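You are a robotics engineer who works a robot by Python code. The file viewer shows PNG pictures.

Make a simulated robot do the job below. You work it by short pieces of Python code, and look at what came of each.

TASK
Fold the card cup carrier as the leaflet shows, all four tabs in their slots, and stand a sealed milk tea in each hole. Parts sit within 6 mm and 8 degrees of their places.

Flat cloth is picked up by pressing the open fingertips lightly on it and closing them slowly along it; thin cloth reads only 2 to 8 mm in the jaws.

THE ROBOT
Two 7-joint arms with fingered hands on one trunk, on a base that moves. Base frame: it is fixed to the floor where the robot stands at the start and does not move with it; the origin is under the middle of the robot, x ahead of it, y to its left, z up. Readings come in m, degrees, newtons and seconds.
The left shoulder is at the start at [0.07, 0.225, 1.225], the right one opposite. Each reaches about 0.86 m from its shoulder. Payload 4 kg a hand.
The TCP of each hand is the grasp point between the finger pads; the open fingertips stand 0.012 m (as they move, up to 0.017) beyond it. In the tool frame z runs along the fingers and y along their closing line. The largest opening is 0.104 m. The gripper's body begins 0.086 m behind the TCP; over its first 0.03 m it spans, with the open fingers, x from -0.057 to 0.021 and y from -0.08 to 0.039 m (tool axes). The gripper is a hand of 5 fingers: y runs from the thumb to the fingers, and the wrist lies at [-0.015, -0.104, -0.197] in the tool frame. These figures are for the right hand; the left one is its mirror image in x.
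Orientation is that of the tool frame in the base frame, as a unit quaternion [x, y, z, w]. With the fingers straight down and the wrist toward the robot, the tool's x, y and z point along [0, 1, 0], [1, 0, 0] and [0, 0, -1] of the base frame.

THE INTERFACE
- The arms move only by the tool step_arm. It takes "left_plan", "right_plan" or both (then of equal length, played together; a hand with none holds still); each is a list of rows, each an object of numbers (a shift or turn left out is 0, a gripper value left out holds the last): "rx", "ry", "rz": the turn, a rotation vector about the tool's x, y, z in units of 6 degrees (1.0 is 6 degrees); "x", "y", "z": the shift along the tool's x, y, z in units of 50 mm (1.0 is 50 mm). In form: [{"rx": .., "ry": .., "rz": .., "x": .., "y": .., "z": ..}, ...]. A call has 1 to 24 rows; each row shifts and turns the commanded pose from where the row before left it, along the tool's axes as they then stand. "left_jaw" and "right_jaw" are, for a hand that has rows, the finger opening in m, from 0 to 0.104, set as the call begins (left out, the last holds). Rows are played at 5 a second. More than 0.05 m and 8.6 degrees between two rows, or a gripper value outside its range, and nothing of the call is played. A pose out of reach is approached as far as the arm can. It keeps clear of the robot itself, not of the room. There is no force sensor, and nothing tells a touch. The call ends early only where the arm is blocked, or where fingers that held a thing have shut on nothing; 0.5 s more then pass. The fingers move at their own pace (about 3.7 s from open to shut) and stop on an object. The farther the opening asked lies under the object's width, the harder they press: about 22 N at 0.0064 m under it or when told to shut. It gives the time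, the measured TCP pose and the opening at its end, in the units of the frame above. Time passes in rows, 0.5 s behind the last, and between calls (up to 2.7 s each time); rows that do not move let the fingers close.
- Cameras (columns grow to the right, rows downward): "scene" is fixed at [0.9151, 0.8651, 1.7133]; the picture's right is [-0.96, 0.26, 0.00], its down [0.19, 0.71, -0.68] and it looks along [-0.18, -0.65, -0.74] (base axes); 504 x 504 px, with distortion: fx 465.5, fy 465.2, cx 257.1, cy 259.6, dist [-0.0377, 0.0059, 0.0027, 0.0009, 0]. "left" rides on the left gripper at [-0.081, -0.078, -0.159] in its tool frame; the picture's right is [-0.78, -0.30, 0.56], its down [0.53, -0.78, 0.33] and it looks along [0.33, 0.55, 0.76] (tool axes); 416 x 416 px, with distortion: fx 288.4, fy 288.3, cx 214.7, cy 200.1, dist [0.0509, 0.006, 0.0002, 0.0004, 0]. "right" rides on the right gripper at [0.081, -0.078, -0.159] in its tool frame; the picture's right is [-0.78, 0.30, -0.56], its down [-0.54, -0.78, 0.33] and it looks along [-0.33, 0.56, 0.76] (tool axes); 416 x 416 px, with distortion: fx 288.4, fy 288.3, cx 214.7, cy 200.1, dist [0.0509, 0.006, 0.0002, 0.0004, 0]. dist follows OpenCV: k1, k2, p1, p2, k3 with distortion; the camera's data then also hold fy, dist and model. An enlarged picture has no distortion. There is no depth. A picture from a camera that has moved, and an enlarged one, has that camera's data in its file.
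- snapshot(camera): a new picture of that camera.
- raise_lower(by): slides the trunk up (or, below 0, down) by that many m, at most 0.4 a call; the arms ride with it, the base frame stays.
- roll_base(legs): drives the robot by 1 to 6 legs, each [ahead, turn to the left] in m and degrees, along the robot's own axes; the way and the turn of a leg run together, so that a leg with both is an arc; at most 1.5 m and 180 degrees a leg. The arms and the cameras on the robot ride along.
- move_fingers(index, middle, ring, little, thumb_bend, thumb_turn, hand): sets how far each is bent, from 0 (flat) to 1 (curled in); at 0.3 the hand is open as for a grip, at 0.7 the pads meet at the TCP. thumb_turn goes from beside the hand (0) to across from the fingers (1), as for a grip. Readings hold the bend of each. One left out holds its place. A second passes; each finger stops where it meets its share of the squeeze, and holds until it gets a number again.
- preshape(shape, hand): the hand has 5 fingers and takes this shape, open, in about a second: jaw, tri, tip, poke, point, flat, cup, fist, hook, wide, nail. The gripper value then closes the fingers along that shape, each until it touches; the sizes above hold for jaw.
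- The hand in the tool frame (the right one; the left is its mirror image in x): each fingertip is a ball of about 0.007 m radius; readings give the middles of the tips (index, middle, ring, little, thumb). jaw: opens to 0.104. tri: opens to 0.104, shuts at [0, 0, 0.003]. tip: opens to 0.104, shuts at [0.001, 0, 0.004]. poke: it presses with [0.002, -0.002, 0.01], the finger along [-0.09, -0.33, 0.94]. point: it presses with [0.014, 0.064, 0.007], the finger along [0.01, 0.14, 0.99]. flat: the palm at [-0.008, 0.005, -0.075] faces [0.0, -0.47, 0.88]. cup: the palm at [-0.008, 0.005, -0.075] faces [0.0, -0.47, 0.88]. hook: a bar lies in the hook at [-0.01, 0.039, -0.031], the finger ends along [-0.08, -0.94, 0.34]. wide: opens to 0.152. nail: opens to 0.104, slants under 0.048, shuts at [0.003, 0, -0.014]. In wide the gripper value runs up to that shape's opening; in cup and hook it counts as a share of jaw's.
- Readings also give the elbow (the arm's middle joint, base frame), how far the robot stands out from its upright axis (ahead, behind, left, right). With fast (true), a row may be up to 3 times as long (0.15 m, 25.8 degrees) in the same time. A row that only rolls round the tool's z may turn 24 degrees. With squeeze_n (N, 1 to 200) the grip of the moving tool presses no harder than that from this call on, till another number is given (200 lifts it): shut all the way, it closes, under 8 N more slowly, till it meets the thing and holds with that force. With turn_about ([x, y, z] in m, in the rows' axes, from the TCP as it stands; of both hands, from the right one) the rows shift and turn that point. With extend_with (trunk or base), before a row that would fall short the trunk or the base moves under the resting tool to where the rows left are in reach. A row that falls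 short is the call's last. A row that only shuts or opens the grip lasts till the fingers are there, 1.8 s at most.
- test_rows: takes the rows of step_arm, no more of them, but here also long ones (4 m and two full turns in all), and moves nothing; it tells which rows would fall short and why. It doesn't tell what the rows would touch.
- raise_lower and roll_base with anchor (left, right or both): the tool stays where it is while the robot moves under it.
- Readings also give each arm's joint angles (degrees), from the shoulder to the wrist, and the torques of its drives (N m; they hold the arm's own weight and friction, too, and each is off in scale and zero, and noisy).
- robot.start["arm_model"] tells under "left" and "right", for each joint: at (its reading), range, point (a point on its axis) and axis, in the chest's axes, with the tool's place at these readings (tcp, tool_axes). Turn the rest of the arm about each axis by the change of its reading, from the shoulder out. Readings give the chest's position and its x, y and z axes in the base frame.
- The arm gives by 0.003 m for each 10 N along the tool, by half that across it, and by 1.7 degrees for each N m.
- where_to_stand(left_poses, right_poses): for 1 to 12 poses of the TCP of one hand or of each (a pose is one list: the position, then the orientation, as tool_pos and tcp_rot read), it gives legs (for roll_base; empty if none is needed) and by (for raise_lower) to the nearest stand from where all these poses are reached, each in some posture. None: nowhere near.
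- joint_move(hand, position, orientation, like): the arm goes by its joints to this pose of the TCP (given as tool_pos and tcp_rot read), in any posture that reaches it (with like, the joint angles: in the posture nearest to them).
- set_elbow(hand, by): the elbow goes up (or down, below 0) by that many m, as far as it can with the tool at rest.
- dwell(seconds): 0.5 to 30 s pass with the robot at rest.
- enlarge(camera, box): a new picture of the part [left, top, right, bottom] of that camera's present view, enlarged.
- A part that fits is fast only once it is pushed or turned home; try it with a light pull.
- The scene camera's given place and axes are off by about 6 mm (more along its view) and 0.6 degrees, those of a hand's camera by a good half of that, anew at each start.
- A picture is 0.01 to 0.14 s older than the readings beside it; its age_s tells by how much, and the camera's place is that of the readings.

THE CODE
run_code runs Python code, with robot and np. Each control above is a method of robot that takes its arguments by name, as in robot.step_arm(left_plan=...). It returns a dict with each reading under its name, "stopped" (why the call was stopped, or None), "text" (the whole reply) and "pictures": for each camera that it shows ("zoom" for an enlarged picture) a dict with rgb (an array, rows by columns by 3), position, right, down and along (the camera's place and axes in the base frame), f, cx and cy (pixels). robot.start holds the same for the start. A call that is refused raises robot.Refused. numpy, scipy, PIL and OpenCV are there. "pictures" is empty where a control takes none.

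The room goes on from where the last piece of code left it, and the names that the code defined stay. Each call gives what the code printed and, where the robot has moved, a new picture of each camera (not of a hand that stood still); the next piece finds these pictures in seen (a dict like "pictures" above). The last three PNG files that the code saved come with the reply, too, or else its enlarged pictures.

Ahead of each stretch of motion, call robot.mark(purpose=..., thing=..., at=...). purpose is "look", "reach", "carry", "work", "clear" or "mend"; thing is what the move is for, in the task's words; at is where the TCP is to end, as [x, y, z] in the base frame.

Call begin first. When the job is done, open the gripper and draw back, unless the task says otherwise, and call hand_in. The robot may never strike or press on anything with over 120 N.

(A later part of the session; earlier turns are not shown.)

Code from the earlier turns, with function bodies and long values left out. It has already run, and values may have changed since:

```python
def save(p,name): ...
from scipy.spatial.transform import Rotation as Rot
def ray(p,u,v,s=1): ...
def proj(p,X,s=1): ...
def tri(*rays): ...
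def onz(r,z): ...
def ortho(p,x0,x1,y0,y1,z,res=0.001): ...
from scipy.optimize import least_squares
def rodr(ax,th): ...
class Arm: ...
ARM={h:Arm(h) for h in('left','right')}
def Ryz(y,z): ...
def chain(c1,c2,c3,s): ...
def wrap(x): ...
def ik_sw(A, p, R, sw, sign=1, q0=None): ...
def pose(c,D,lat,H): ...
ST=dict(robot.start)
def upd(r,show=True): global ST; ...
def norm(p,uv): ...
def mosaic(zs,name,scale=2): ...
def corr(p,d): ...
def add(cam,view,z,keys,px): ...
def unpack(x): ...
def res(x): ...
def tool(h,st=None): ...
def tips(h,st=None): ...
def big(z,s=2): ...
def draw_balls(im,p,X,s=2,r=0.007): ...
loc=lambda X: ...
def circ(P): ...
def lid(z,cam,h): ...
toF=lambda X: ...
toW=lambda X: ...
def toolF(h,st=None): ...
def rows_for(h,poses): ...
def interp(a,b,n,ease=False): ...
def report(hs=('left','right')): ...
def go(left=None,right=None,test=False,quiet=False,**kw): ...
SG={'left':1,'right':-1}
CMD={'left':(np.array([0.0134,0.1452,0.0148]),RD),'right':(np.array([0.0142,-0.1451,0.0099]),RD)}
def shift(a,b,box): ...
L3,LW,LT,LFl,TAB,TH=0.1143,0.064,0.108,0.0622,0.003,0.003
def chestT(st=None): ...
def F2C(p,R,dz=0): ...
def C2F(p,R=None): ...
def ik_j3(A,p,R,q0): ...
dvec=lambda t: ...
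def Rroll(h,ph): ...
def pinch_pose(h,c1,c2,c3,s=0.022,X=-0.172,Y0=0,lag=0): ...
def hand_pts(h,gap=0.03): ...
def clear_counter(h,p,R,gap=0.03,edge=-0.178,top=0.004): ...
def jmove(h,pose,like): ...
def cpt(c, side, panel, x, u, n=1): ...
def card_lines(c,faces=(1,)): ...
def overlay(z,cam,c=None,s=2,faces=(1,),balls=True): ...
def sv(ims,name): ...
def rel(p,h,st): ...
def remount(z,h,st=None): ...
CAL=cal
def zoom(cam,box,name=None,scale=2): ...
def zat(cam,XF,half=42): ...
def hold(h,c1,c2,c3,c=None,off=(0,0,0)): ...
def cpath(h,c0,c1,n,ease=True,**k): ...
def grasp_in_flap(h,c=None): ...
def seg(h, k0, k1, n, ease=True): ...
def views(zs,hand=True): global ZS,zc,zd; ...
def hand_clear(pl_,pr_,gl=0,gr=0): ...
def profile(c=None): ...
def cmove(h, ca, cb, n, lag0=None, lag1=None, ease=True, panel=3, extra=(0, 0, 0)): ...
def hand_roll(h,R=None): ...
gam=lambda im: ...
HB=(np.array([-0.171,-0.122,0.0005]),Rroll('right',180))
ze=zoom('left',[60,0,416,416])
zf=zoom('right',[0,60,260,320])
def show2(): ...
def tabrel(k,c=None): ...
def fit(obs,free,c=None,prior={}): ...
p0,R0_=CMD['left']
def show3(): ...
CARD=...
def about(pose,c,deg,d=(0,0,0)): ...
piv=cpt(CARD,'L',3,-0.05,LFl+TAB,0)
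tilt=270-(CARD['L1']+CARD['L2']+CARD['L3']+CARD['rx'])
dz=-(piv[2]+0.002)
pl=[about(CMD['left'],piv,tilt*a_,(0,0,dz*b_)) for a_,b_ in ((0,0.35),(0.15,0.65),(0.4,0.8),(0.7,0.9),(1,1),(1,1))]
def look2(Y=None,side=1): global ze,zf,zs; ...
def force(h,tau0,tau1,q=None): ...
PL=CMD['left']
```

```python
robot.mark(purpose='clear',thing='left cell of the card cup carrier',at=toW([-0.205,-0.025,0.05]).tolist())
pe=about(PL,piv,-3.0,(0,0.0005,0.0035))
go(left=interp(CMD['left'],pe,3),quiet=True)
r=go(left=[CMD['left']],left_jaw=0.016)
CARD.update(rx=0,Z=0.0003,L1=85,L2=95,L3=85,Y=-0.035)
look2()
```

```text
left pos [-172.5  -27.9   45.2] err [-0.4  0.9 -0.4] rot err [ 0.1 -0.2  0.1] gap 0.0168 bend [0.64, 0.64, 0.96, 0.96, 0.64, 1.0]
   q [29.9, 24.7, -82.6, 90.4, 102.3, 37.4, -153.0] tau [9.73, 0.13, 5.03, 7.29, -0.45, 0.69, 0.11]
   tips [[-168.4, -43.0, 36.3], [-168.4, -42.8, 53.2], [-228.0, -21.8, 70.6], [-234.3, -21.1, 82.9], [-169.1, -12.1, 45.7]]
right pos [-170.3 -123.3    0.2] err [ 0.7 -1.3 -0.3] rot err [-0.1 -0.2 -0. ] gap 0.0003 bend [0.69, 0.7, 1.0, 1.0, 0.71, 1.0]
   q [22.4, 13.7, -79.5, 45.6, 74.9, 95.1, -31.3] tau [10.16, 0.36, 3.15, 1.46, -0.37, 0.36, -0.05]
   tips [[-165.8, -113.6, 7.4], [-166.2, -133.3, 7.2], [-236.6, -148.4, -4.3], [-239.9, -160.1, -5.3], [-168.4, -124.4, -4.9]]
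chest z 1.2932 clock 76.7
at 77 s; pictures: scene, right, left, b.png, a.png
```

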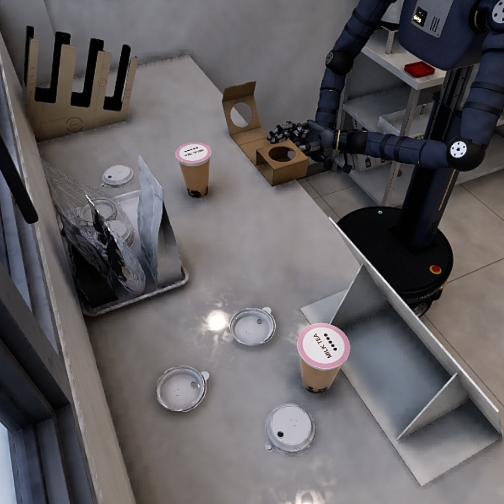

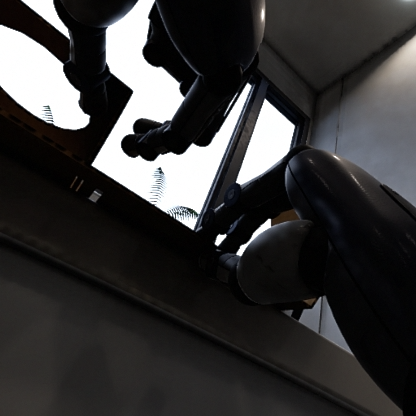

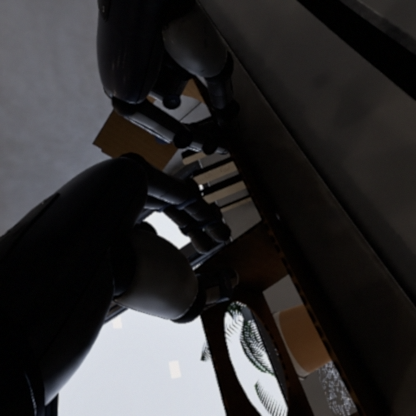

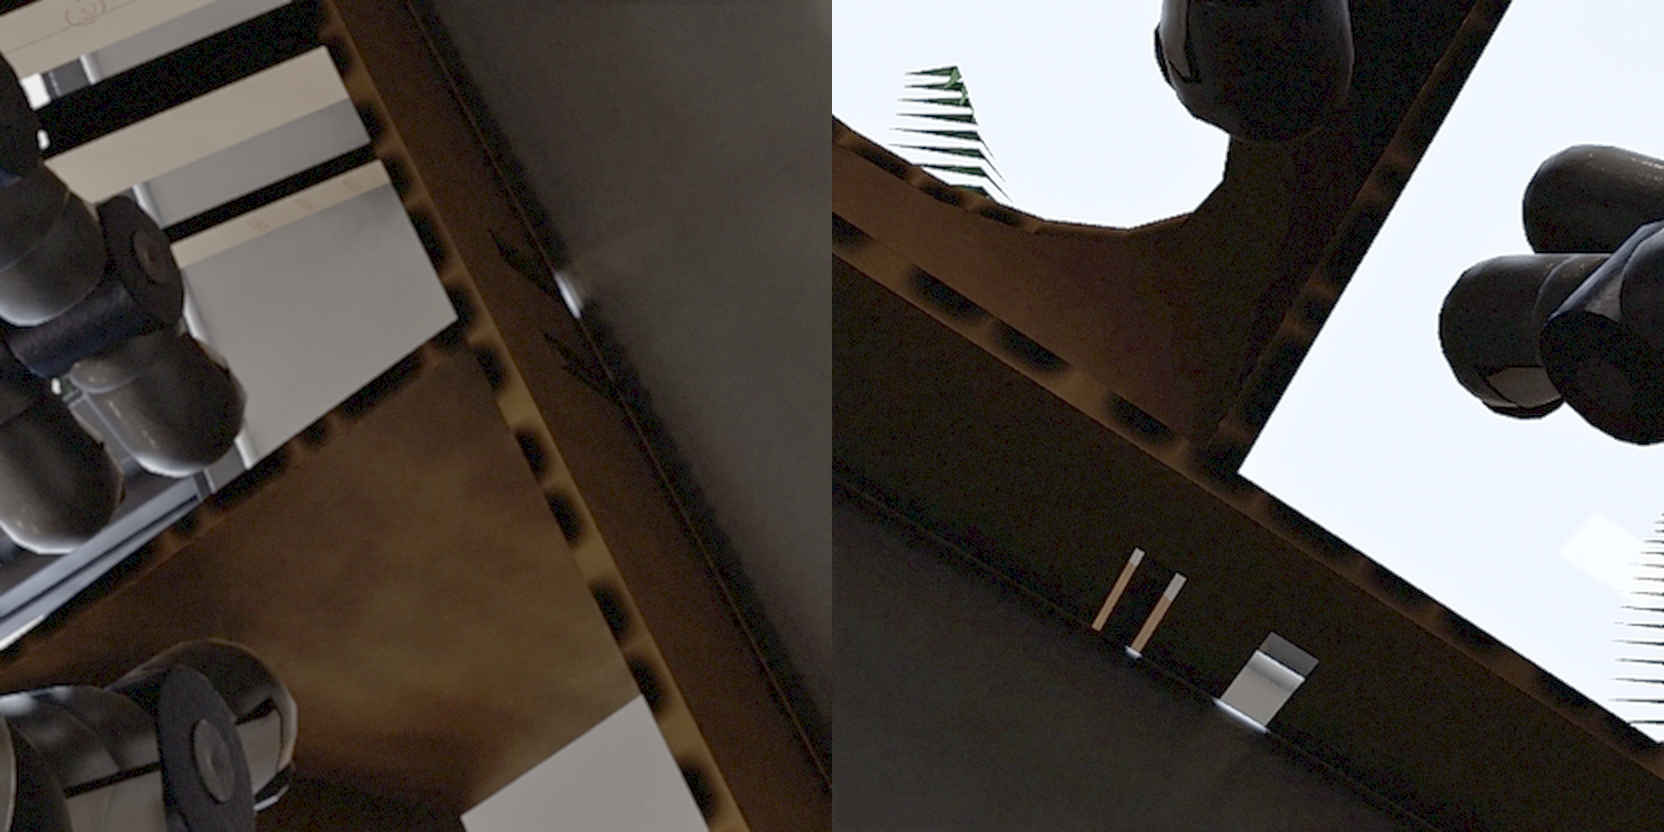

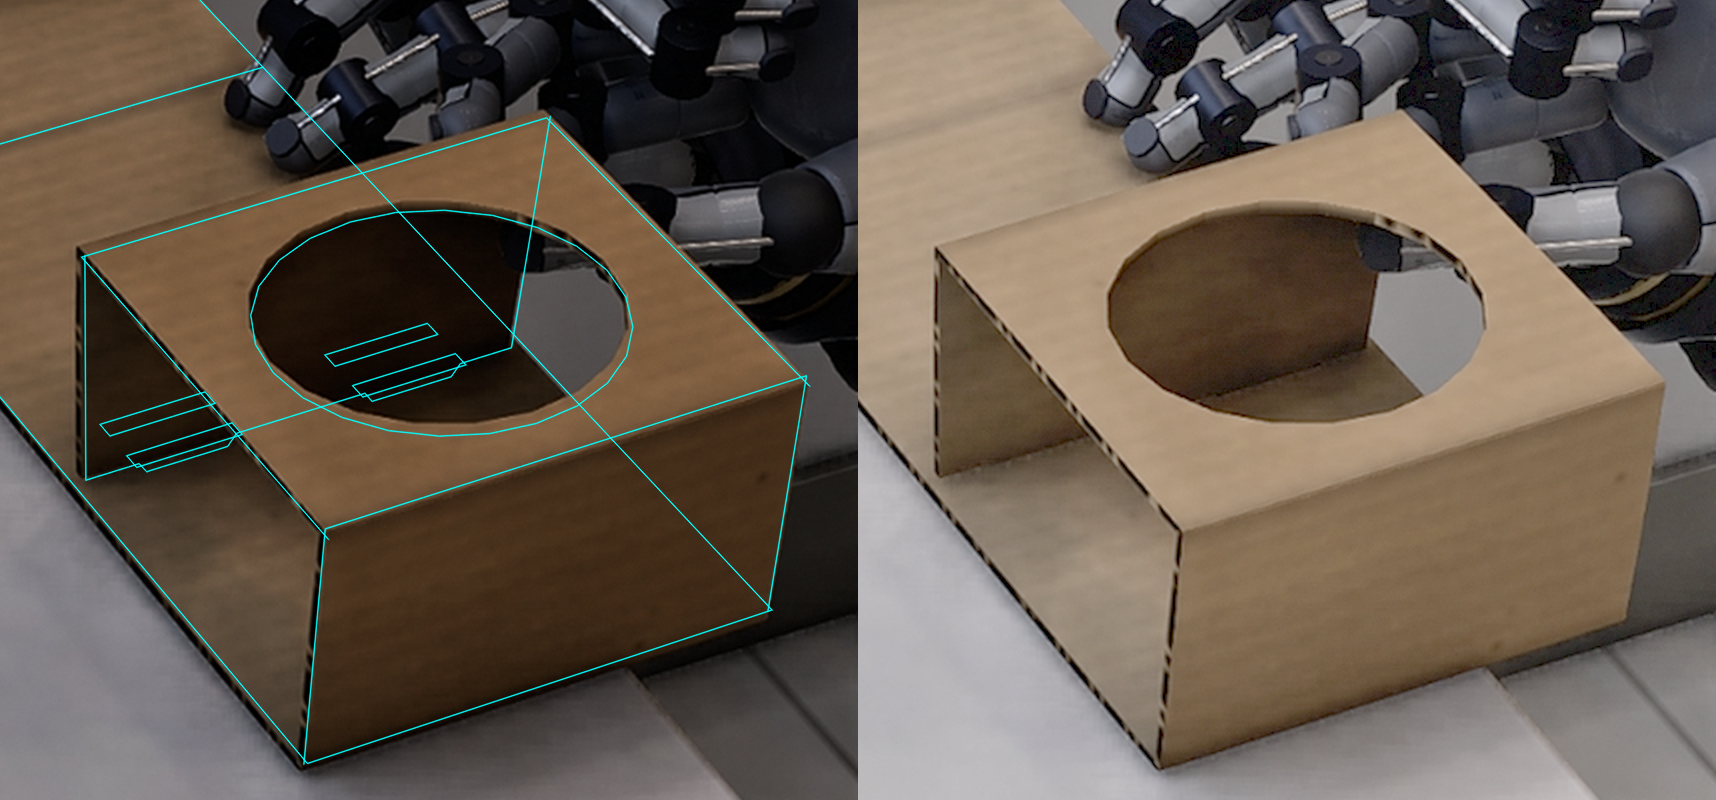

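```python
zf2=zoom('right',[0,60,170,230]);ze2=zoom('left',[190,200,406,416])
sv([gam(big(ze2)),gam(big(zf2))],'b.png');sv([gam(overlay(ze2,'left',balls=False)),gam(overlay(zf2,'right',balls=False,faces=(-1,)))],'a.png')
```

```text
at 77 s; pictures: b.png, a.png
```

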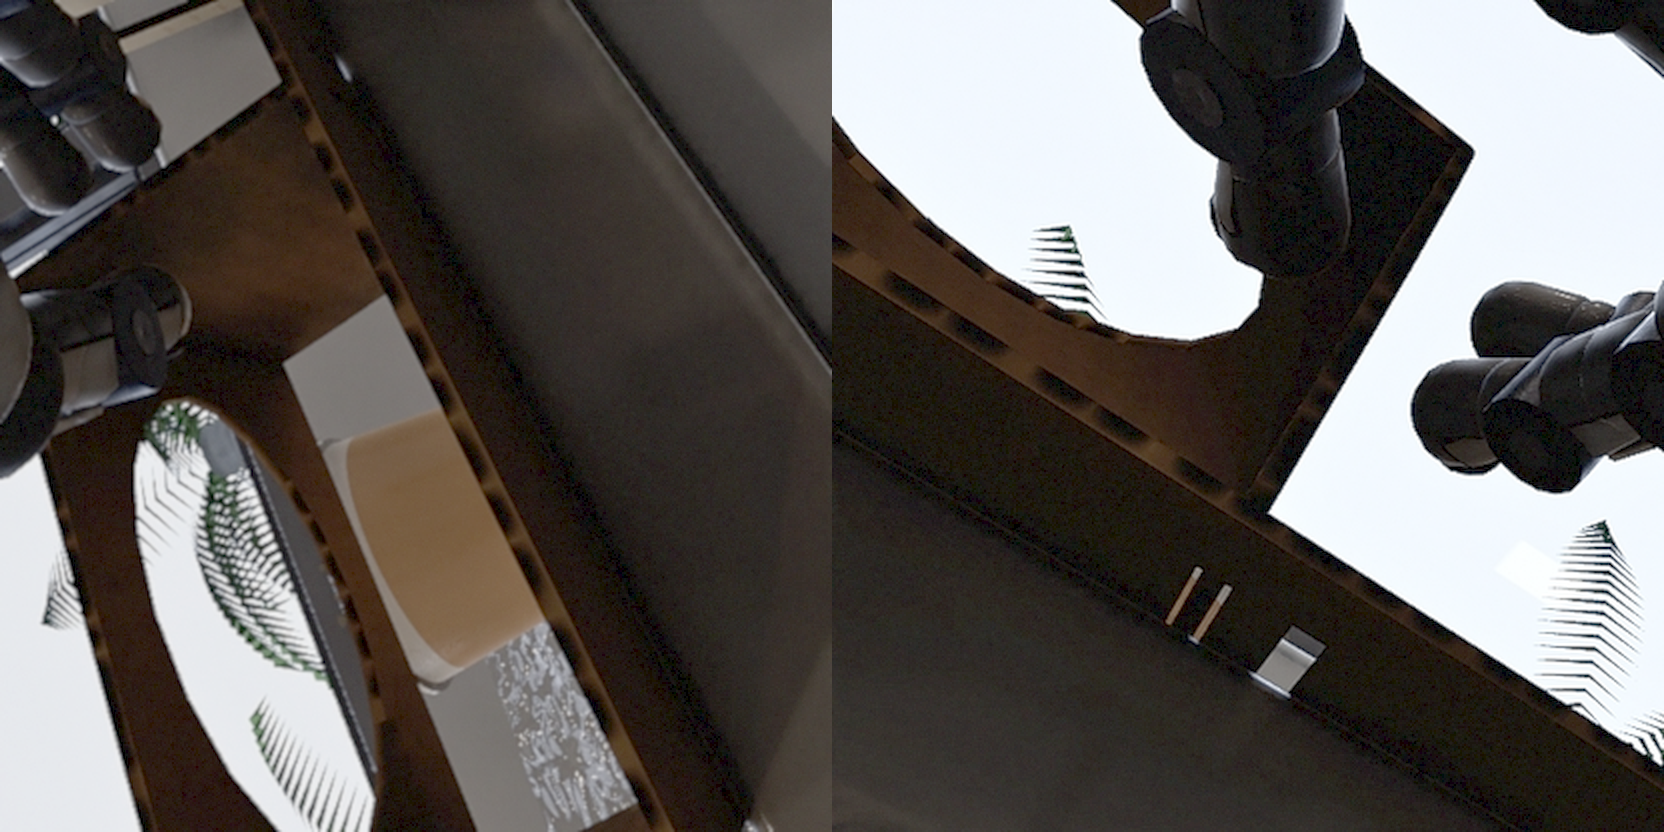

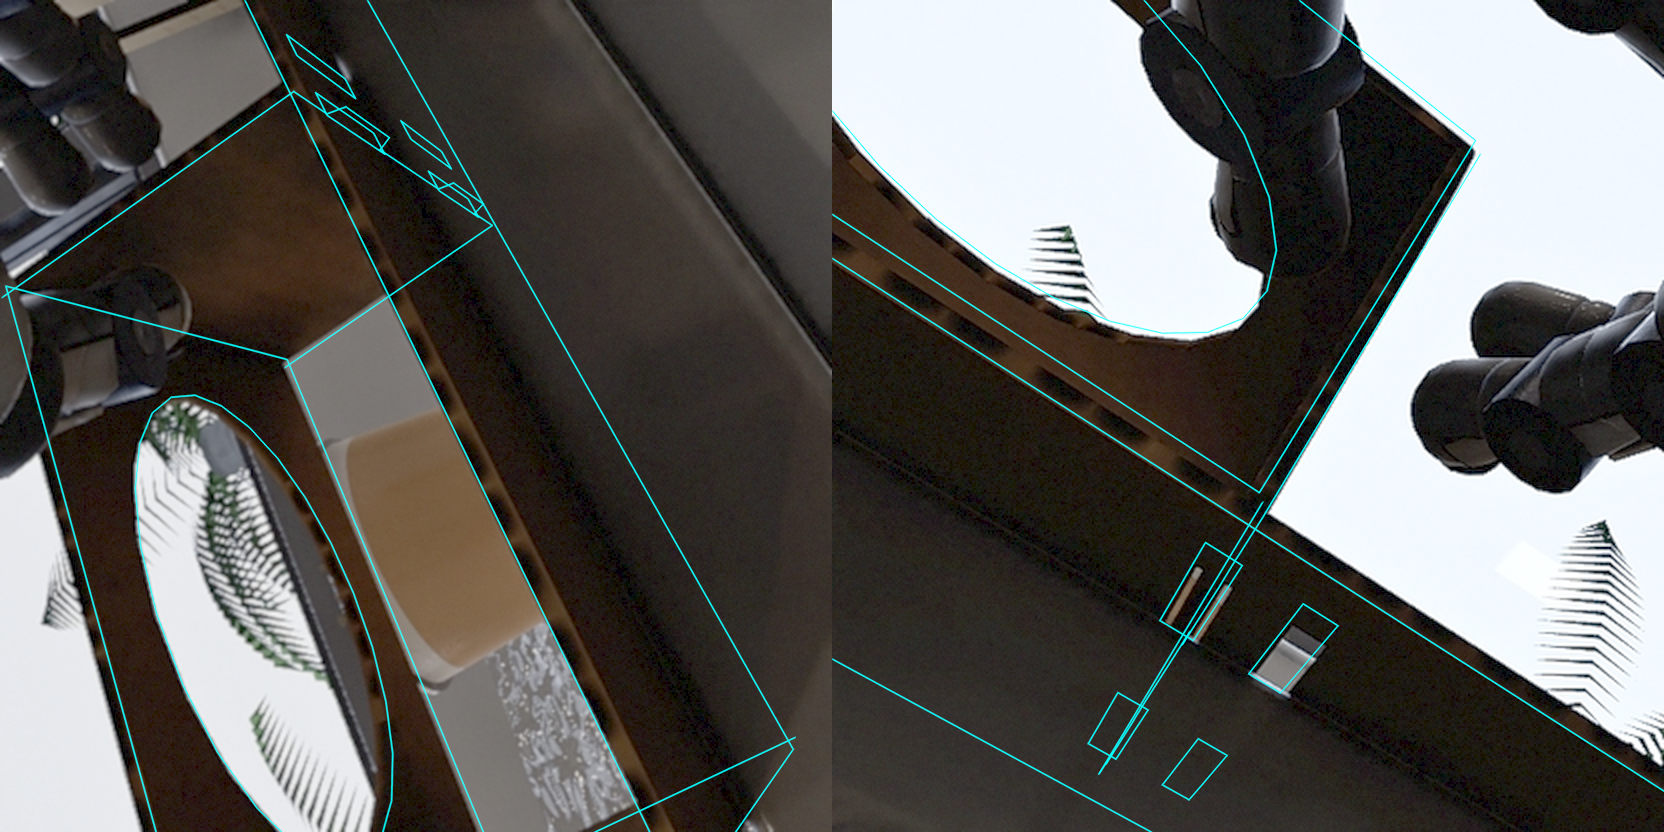

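```python
TH=0.0025;LFl=0.0625;TAB=0.0028
_cpt=cpt
def cpt(c,side,panel,x,u,n=1):
    g=c.get('g'+side)
    if g is not None: c={**c,side+'3':90-g,side+'2':90+g,side+'1':90-g}
    return _cpt(c,side,panel,x,u,n)
CARD['gL']=4.0
ob=[('scene',zs,('L',3,.053,LFl),(233,628)),('scene',zs,('L',3,-.053,LFl),(658,499)),
('scene',zs,('L',2,.056,LT,-1),(227,395)),('scene',zs,('L',2,-.056,LT,-1),(696,260)),('scene',zs,('L',2,.056,0,-1),(474,679)),('scene',zs,('L',2,-.056,0,-1),(956,529)),('scene',zs,('L',1,.056,0,-1),(454,918)),('scene',zs,('L',1,-.056,0,-1),(918,768)),
('right',zf2,('L',0,-.041,.0087,-1),(364,566)),('right',zf2,('R',0,-.041,.0087,-1),(495,646)),('right',zf2,('R',0,-.041,.004,-1),(460,624)),('right',zf2,('L',3,-.056,0,-1),(642,157)),('right',zf2,('L',3,-.053,LFl-0.0015,-1),(437,513)),
('left',ze2,('L',3,-.053,LFl-0.001,-1),(282,84)),('left',ze2,('L',3,.056,.0012),(284,363))]
for lw in (0.0625,0.064):
    LW=lw;LFl=lw-0.00125;CARD=fit(ob,['X','Y','Z','yaw','rx','ry','gL'])
```

```text
{'X': -122.1, 'Y': -35.5, 'Z': 1.7, 'yaw': 1.4, 'rx': -0.1, 'ry': -0.2, 'L1': 85, 'L2': 95, 'L3': 85, 'R1': 55, 'R2': 58, 'R3': 0, 'gL': 5.3} res px [-2.  1. -0.  1.  2.  0.  0. -0. -1. -0.  1.  0. -1. -1.  1. -1.  0. -5.  3. -2.  3. -2.  0.  2. -6.  6. -0. -2.  2.  1.  0.  1.  2.  0. -1. -3.] cam [ 0.0569  0.2791  0.7455  0.0434 -0.3023 -0.8161]
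{'X': -121.9, 'Y': -35.4, 'Z': 0.6, 'yaw': 1.4, 'rx': 0.1, 'ry': -0.1, 'L1': 85, 'L2': 95, 'L3': 85, 'R1': 55, 'R2': 58, 'R3': 0, 'gL': 5.7} res px [-2.  0. -0. -1.  2.  0.  0. -1. -1. -1.  1. -2. -2.  3.  1.  2. -1. -1.  1.  2.  1.  2.  1. -2. -2. -0. -2. -0.  2.  2. -1.  0. -2. -0.  1.  1.] cam [-0.3886  0.0756 -0.6992 -0.121   0.2588  0.2006]
at 77 s; pictures: none, as the robot has not moved
```

```python
from scipy.ndimage import map_coordinates
def edge_pts(z,cam,A_,B_,n=25,rng=12,sign=0):
    p=corr(z,CAL[cam]);g=np.asarray(z['rgb']).astype(float).mean(2);uv=proj(p,toW(np.linspace(A_,B_,n)));d_=uv[-1]-uv[0];d_/=np.linalg.norm(d_);nn=np.array([-d_[1],d_[0]]);out=[]
    for q in uv:
        t=np.arange(-rng,rng,0.25);pp=q+t[:,None]*nn
        if pp.min()<1 or pp.max()>g.shape[0]-2: continue
        v=map_coordinates(g,[pp[:,1],pp[:,0]],order=1);dv=np.gradient(v);dv=np.abs(dv) if sign==0 else sign*dv
        i=dv.argmax();w_=np.clip(dv[max(i-6,0):i+7],0,None);out.append((pp[max(i-6,0):i+7]*w_[:,None]).sum(0)/w_.sum())
    return np.array(out)
def toCard(X,c=None):
    c=c or CARD;return Rot.from_euler('xyz',[c['rx'],c['ry'],c['yaw']],degrees=True).inv().apply(toF(X)-[c['X'],c['Y'],c['Z']])
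def on_x(z,cam,uv,xf):
    p=corr(z,CAL[cam]);out=[]
    for q in uv:
        o,d_=ray(p,*q);o2=toCard(o);d2=toCard(o+d_)-o2;X=o2
        for i in range(4): X=o2+d2*(xf(X[2])-o2[0])/d2[0]
        out.append(X)
    return np.array(out)
z=zoom('right',[55,80,185,210])
E1=on_x(z,'right',edge_pts(z,'right',cpt(CARD,'L',3,-.0558,.004,-1),cpt(CARD,'L',3,-.0533,.056,-1)),lambda zz:-0.053-0.003*(zz-0.0025)/0.0625)
E2=on_x(z,'right',edge_pts(z,'right',cpt(CARD,'R',0,-.056,0.0),cpt(CARD,'R',0,-.056,0.035)),lambda zz:-0.056)
k1=np.polyfit(E1[:,2],E1[:,1],1);k2=np.polyfit(E2[:,1],E2[:,2],1)
print('flap lean',np.degrees(np.arctan(k1[0])),'outer face y at z=2.5,65:',np.polyval(k1,[0.0025,0.065])*1000,'base slope',np.degrees(np.arctan(k2[0])),k2[1],np.std(np.polyval(k1,E1[:,2])-E1[:,1]))
z=zoom('right',[50,155,120,225])
sv([gam(big(z)),gam(overlay(z,'right',balls=False,faces=(-1,)))],'b.png');sv([overlay(zs,'scene',balls=False,faces=(-1,))],'a.png')
```

```text
flap lean 5.670436334772197 outer face y at z=2.5,65: [ 4.6066 10.8124] base slope -0.39259776741851016 0.002625243434143919 4.261156236860147e-05
at 77 s; pictures: b.png, a.png
```

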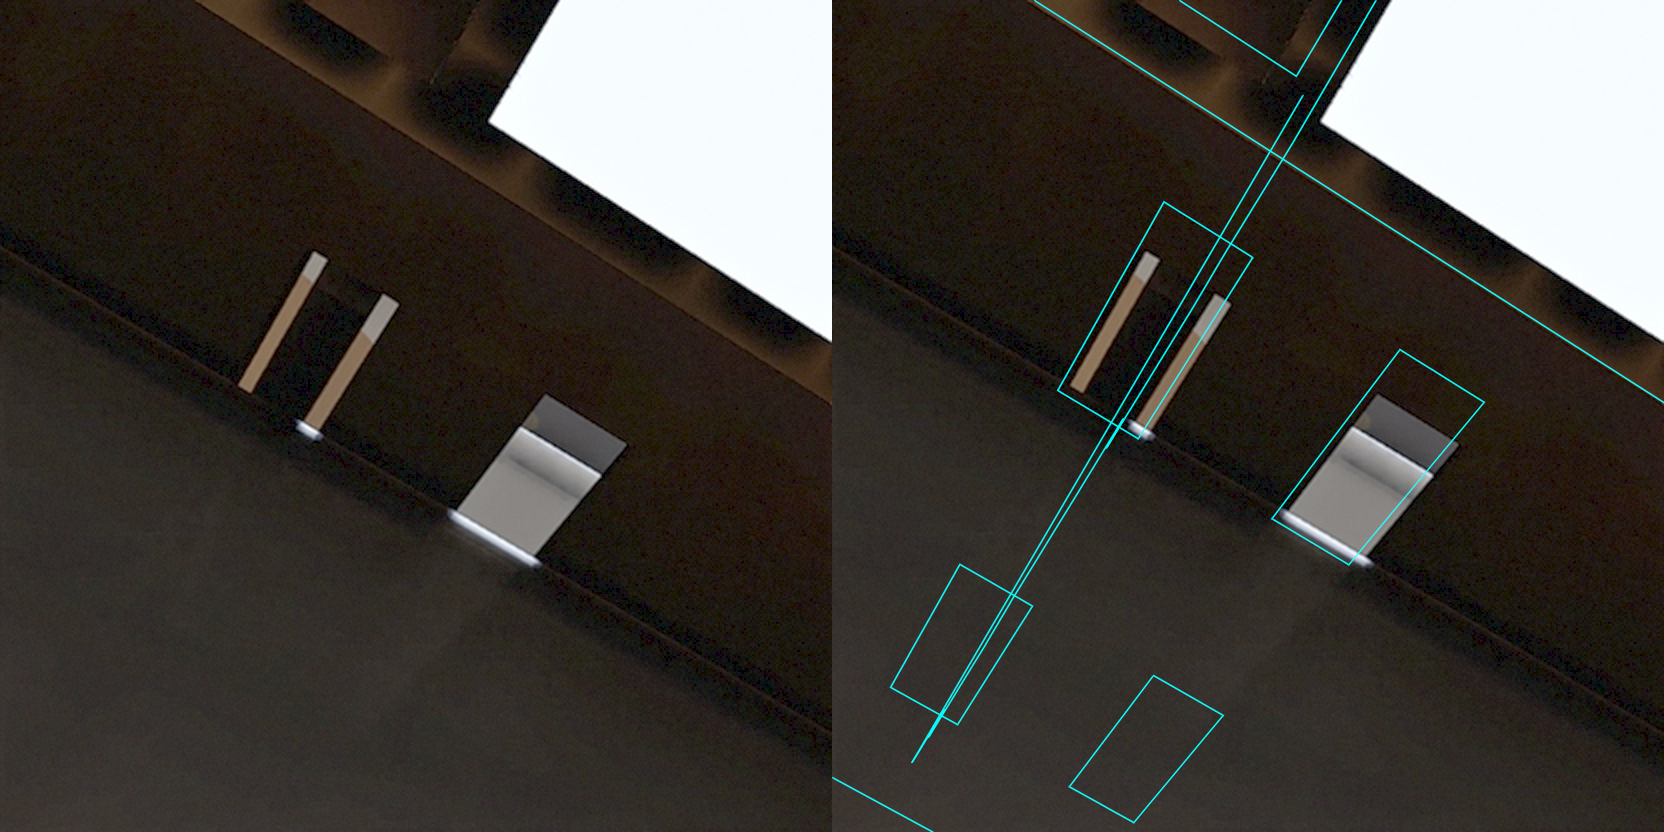

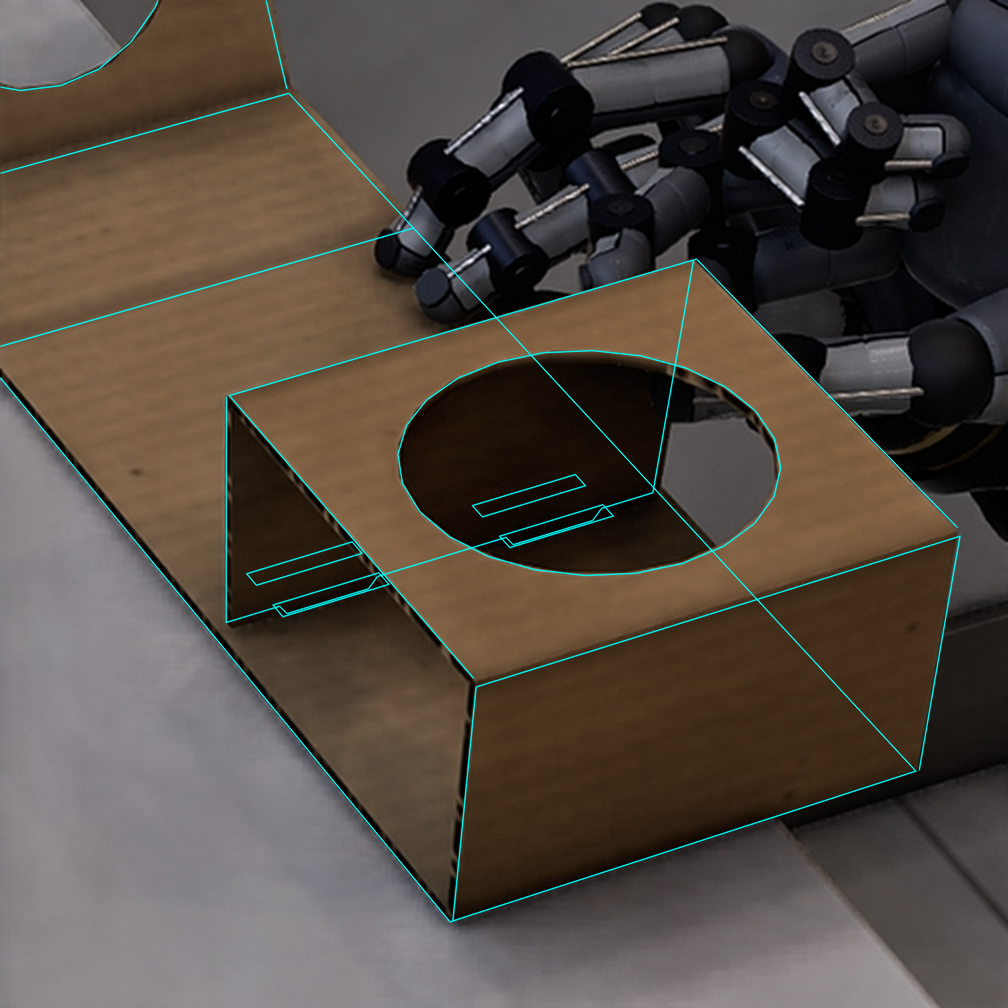

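```python
TAU0={h:list(ST[h+'_joint torques']) for h in SG}
robot.mark(purpose='mend',thing='left cell of the card cup carrier',at=toW([-0.172,-0.031,0.044]).tolist())
p0,R0_=CMD['left']
go(left=[(p0+[0.001,0.001,0.001],R0_)]*2,left_jaw=0.0,squeeze_n=22,quiet=True)
p1=(np.array([-0.171,-0.0365,0.0440]),Rroll('left',274))
r=go(left=interp(CMD['left'],p1,6),right=interp(CMD['right'],(HB[0]+[0,0.003,0],HB[1]),6))
def lean(zbox=[55,80,185,210]):
    z=zoom('right',zbox)
    E1=on_x(z,'right',edge_pts(z,'right',cpt(CARD,'L',3,-.054,.042,-1),cpt(CARD,'L',3,-.0533,.057,-1),rng=20),lambda zz:-0.053-0.003*(zz-0.0025)/0.0625)
    E2=on_x(z,'right',edge_pts(z,'right',cpt(CARD,'R',0,-.056,0.003),cpt(CARD,'R',0,-.056,0.035),rng=20),lambda zz:-0.056)
    k1=np.polyfit(E1[:,2],E1[:,1],1);k2=np.polyfit(E2[:,1],E2[:,2],1)
    print('lean',np.degrees(np.arctan(k1[0])+np.arctan(k2[0])).round(2),'base slope',np.degrees(np.arctan(k2[0])).round(2),'sd',np.std(np.polyval(k1,E1[:,2])-E1[:,1]).round(5));return z
z=lean()
print({h:force(h,TAU0[h],ST[h+'_joint torques']) for h in SG})
look2()
```

```text
left pos [-170.6  -29.9   42.8] err [ 0.4  6.6 -1.2] rot err [-0.2 -0.1  0.6] gap 0.0003 bend [0.71, 0.72, 1.0, 1.0, 0.69, 1.0]
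   q [30.3, 24.0, -82.5, 90.3, 106.0, 36.8, -158.9] tau [9.32, -4.21, 1.92, 10.23, -0.46, -2.42, 0.27]
   tips [[-167.6, -33.5, 35.2], [-168.2, -32.8, 55.9], [-235.5, -27.2, 68.1], [-240.1, -27.5, 79.1], [-167.5, -20.8, 43.8]]
right pos [-170.2 -123.6    1.7] err [ 0.8 -4.6  1.2] rot err [-0.2 -0.3 -0.5] gap 0.0 bend [0.7, 0.7, 1.0, 1.0, 0.7, 1.0]
   q [22.4, 13.5, -79.2, 45.2, 75.0, 95.2, -31.4] tau [9.78, -4.5, -0.02, 3.41, -2.02, -0.58, 0.24]
   tips [[-166.1, -115.6, 7.6], [-166.9, -133.6, 7.8], [-236.7, -148.1, -2.8], [-240.1, -159.8, -3.8], [-168.6, -125.5, -4.3]]
chest z 1.2932 clock 79.3
lean 3.74 base slope -1.47 sd 1e-05
{'left': array([-2.2, -8.6, -0.6]), 'right': array([-0.7,  8.8, -0.8])}
at 79 s; pictures: scene, right, left, b.png, a.png
```

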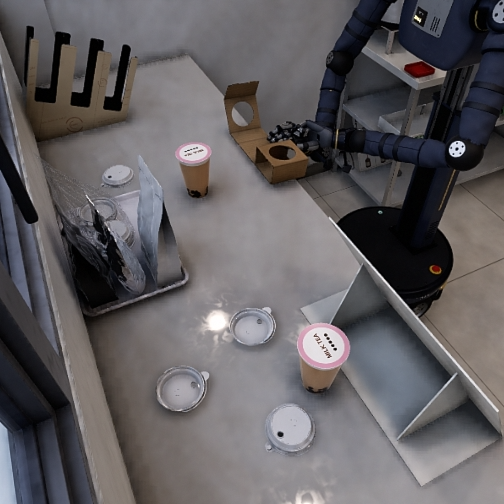

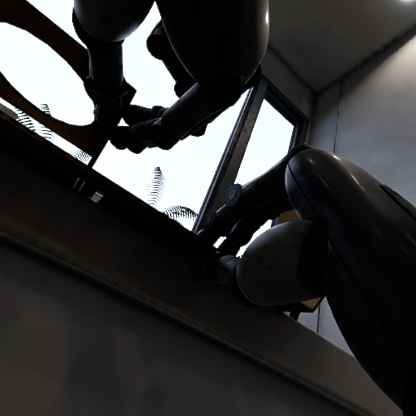

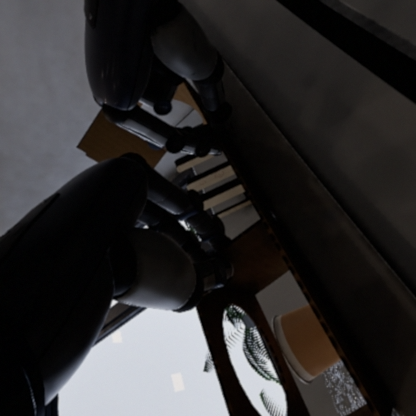

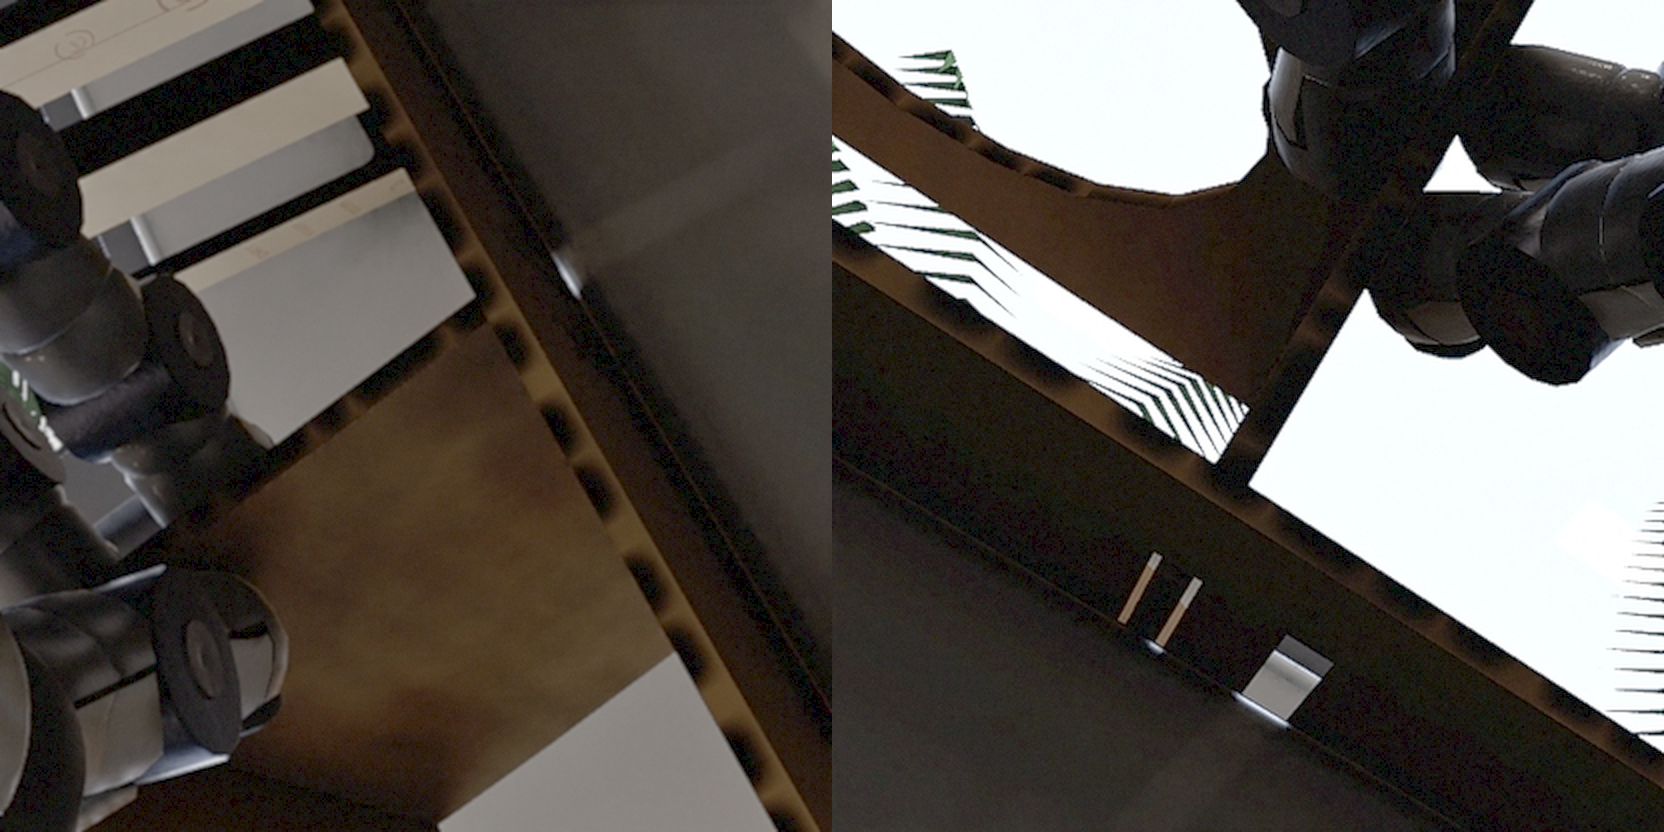

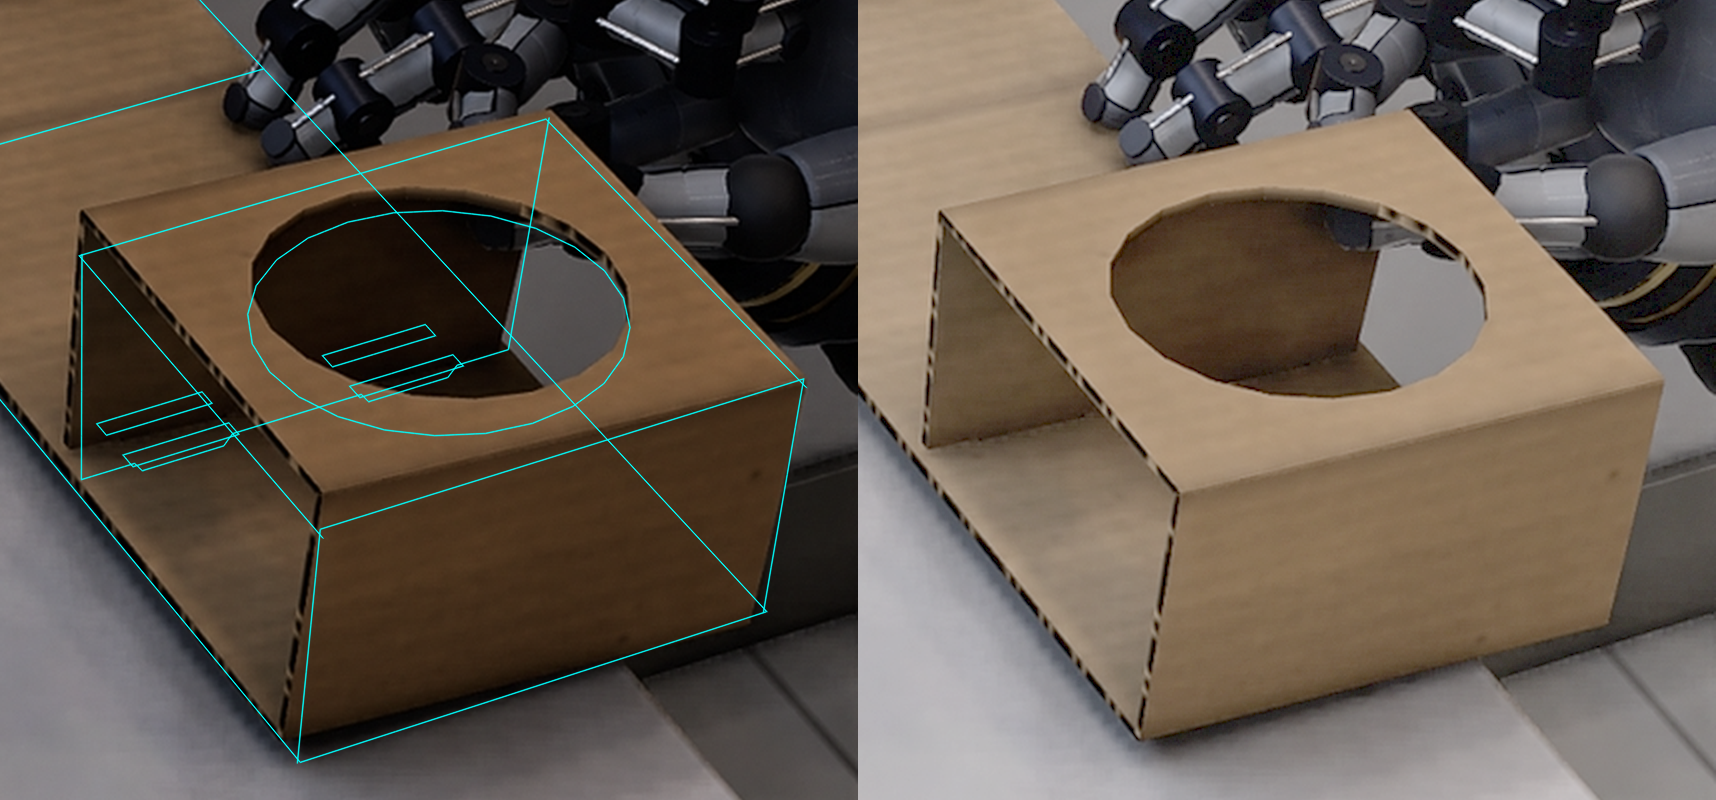

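```python
CREST=dict(CARD)
ob=[('scene',zs,('L',3,.053,LFl),(223,599)),('scene',zs,('L',3,-.053,LFl),(649,498)),
('scene',zs,('L',2,.056,LT,-1),(232,359)),('scene',zs,('L',2,-.056,LT,-1),(699,260)),('scene',zs,('L',2,.056,0,-1),(472,641)),('scene',zs,('L',2,-.056,0,-1),(955,528)),('scene',zs,('L',1,.056,0,-1),(436,889)),('scene',zs,('L',1,-.056,0,-1),(900,772)),
('right',zf,('L',0,-.041,.0087,-1),(322,550)),('right',zf,('R',0,-.041,.0087,-1),(502,664)),('right',zf,('R',0,-.041,.004,-1),(455,634)),('right',zf,('L',3,-.053,LFl-0.0015,-1),(417,485)),('right',zf,('L',3,.056,.0012),(417,408)),
('left',ze,('L',3,-.053,LFl-0.001,-1),(476,296)),('left',ze,('L',3,.056,.0012),(438,824))]
CARD=fit(ob,['X','Y','Z','yaw','rx','ry','gL'])
z=lean()
```

```text
{'X': -119.8, 'Y': -37.6, 'Z': 3.6, 'yaw': 0.8, 'rx': 0.2, 'ry': -4.0, 'L1': 85, 'L2': 95, 'L3': 85, 'R1': 55, 'R2': 58, 'R3': 0, 'gL': 6.1} res px [-6.  0. -3.  2.  2.  0.  3. -3.  2.  0.  3. -2. -2.  1.  1.  0. -4. -1.  3.  1.  1.  0. -3. -1.  5.  3. -4. -2.  4.  4.  1. -0. -4. -3.  1.  2.] cam [ 0.2716 -0.0239 -1.1556 -0.7621  0.1612  0.714 ]
lean 5.21 base slope -0.03 sd 1e-05
at 79 s; pictures: 199_zoom.png
```

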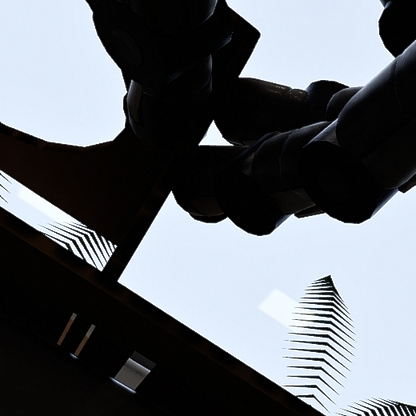

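```python
p1=(np.array([-0.1715,-0.0285,0.0450]),Rroll('left',269))
r=go(left=interp(CMD['left'],p1,3),right=interp(CMD['right'],(HB[0]+[0,-0.001,0],HB[1]),3))
print({h:force(h,TAU0[h],ST[h+'_joint torques']) for h in SG})
CARD=dict(CREST)
zs=zat('scene',[-0.122,0.02,0.035],32);zf3=zoom('right',[0,60,170,230]);ze3=zoom('left',[190,190,416,416])
sv([gam(overlay(ze3,'left',balls=False)),gam(overlay(zf3,'right',balls=False))],'b.png');sv([overlay(zs,'scene',balls=False,faces=(-1,)),big(zs)],'a.png')
```

```text
left pos [-172.2  -27.4   44.7] err [-0.7  1.1 -0.3] rot err [-0.1 -0.2 -0. ] gap 0.0 bend [0.71, 0.71, 1.0, 1.0, 0.7, 1.0]
   q [29.7, 24.5, -82.5, 89.3, 98.6, 37.5, -148.5] tau [9.07, -0.43, 4.41, 6.94, -0.42, 0.59, 0.22]
   tips [[-168.9, -32.0, 37.6], [-169.5, -31.3, 52.4], [-237.8, -22.9, 70.0], [-241.7, -21.1, 80.5], [-169.5, -20.7, 44.8]]
right pos [-169.3 -122.4    1.1] err [1.7 0.6 0.6] rot err [-0.1 -0.2 -0. ] gap 0.0009 bend [0.7, 0.7, 1.0, 1.0, 0.7, 1.0]
   q [22.4, 13.5, -79.3, 45.3, 74.7, 95.0, -31.2] tau [10.71, -0.85, 2.37, 1.45, -0.38, 0.29, -0.06]
   tips [[-165.9, -120.7, 6.9], [-166.5, -133.3, 6.9], [-235.6, -147.5, -3.4], [-238.9, -159.2, -4.4], [-167.7, -124.3, -4.9]]
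chest z 1.2932 clock 80.4
{'left': array([ 0.4, -1.5, -1.6]), 'right': array([ 1.3,  2. , -0.5])}
at 80 s; pictures: scene, left, b.png
```

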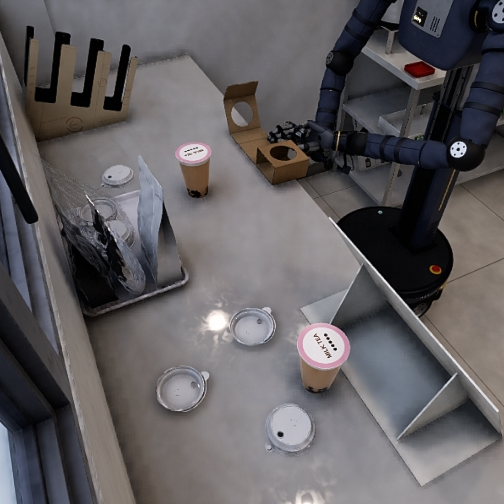

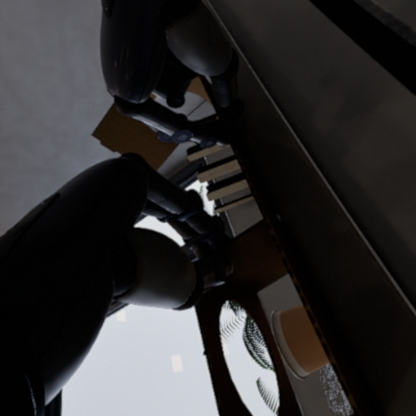

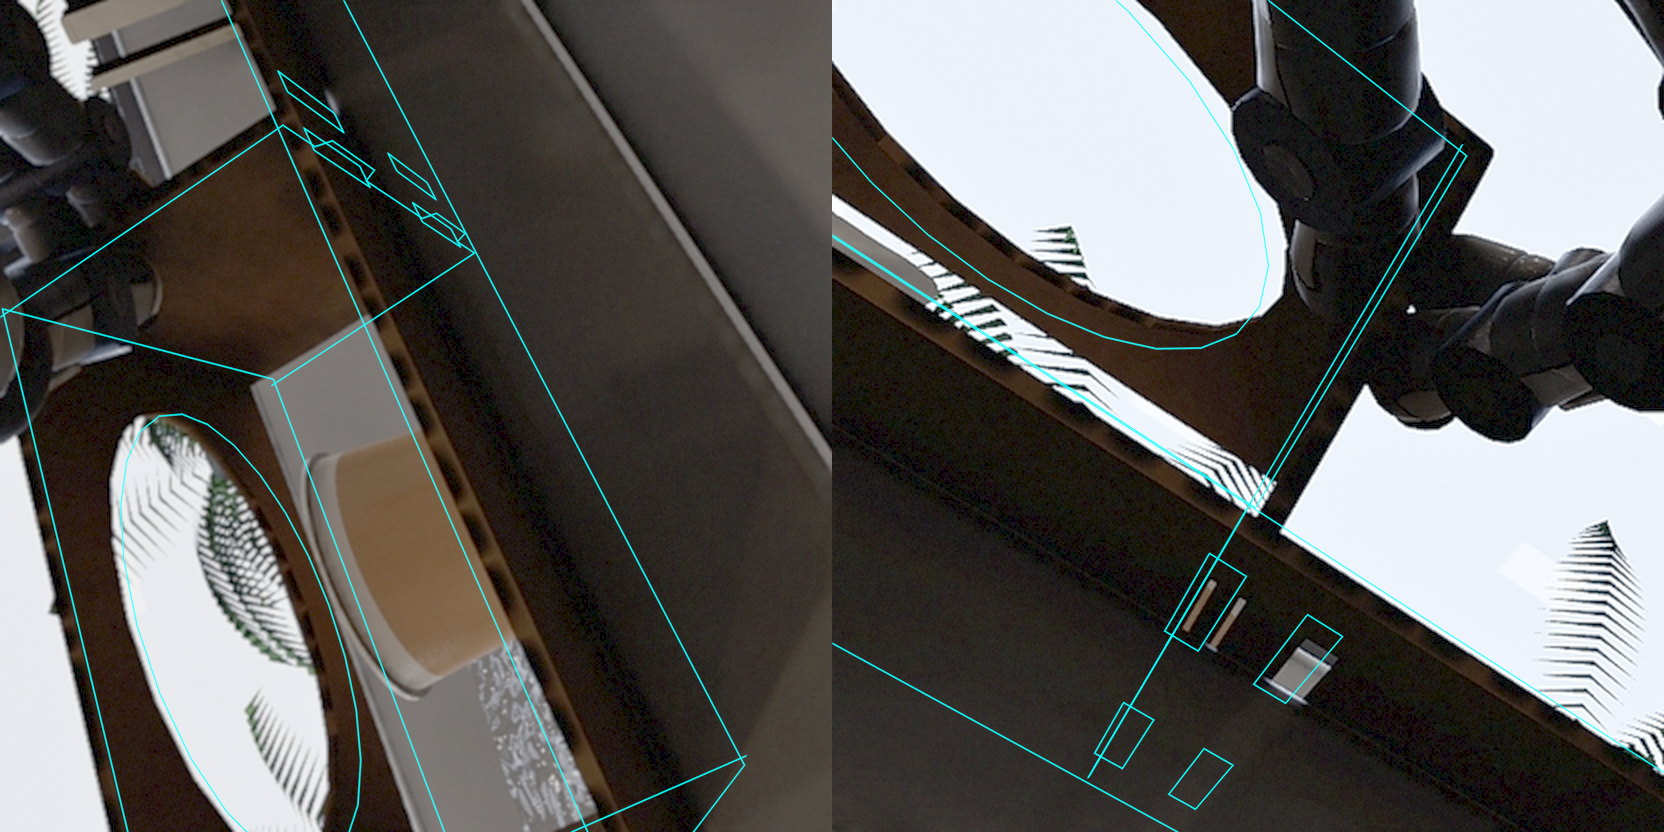

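```python
def efit(sets,free,c,rngs=(8,4,2.5,2),prior={},show=True):
    global LW,LT,L3,LFl
    c=dict(c)
    def setd(cc):
        global LW,LT,L3,LFl
        if 'LW' in cc: LW=cc['LW'];LFl=LW-TH/2
        if 'LT' in cc: LT=cc['LT'];L3=LT+0.00635
    sc_=lambda k:0.001 if k in('X','Y','Z','LW','LT') else 1
    for rng in rngs:
        setd(c);M=[]
        for cam,z,edges in sets:
            for e in edges:
                A_,B_=e(c);uv=edge_pts(z,cam,A_,B_,n=20,rng=rng)
                if len(uv): M.append((corr(z,CAL[cam]),e,uv))
        def f(x):
            cc={**c,**dict(zip(free,x))};setd(cc);r=[]
            for p,e,uv in M:
                ab=proj(p,toW(np.array(e(cc))));d_=ab[1]-ab[0];d_/=np.linalg.norm(d_);r+=list((uv-ab[0])@np.array([-d_[1],d_[0]])/0.3)
            return np.r_[r,[(cc[k]-m)/s_ for k,(m,s_) in prior.items()]]
        s_=least_squares(f,[c[k] for k in free],x_scale=[sc_(k) for k in free],loss='soft_l1');c.update(zip(free,map(float,s_.x)));setd(c)
    if show: print({k:round(c[k]/sc_(k),2) for k in free},'sd',(np.sqrt(np.diag(np.linalg.pinv(s_.jac.T@s_.jac)))/[sc_(k) for k in free]).round(2),'med res',np.median(np.abs(s_.fun))*0.3)
    return c
def E_(k,panel,x0,f0,x1,f1,n):
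    def e(c):
        Ln=[L3,LW,LT,LFl][panel];return cpt(c,k,panel,x0,f0*Ln,n),cpt(c,k,panel,x1,f1*Ln,n)
    return e
EDL=[E_('L',2,.056,.08,.056,.92,-1),E_('L',2,-.056,.65,-.056,.95,-1),E_('L',2,.05,1,-.05,1,-1),E_('L',1,.056,.08,.056,.92,-1),E_('L',1,-.056,.08,-.056,.92,-1),E_('L',1,.0,0,-.05,0,-1),E_('L',0,.056,.1,.056,.85,1),E_('R',0,.056,0,.056,.4,1),E_('L',3,.0557,.1,.0533,.9,-1),E_('L',3,-.0545,.5,-.0533,.9,1)]
C0={**CARD,'X':-0.120,'Y':-0.037,'Z':0.002,'ry':-3,'LW':0.064,'LT':0.108}
C1=efit([('scene',zs,EDL)],['X','Y','Z','yaw','rx','ry','gL'],C0)
C2=efit([('scene',zs,EDL)],['X','Y','Z','yaw','rx','ry','gL','LW','LT'],C1,rngs=(2,))
sv([overlay(zs,'scene',C2,balls=False,faces=(-1,)),big(zs)],'a.png')
```

```text
{'X': -122.3, 'Y': -36.88, 'Z': 1.52, 'yaw': 1.37, 'rx': 0.02, 'ry': -3.31, 'gL': 5.46} sd [0.13 0.21 0.2  0.02 0.03 0.03 0.07] med res 0.20244342200892498
{'X': -120.98, 'Y': -34.38, 'Z': 3.65, 'yaw': 1.54, 'rx': -0.18, 'ry': -3.47, 'gL': 4.95, 'LW': 63.47, 'LT': 107.4} sd [1.08 2.03 1.73 0.15 0.23 0.12 0.39 0.33 0.62] med res 0.1626016637440905
at 80 s; pictures: none, as the robot has not moved
```

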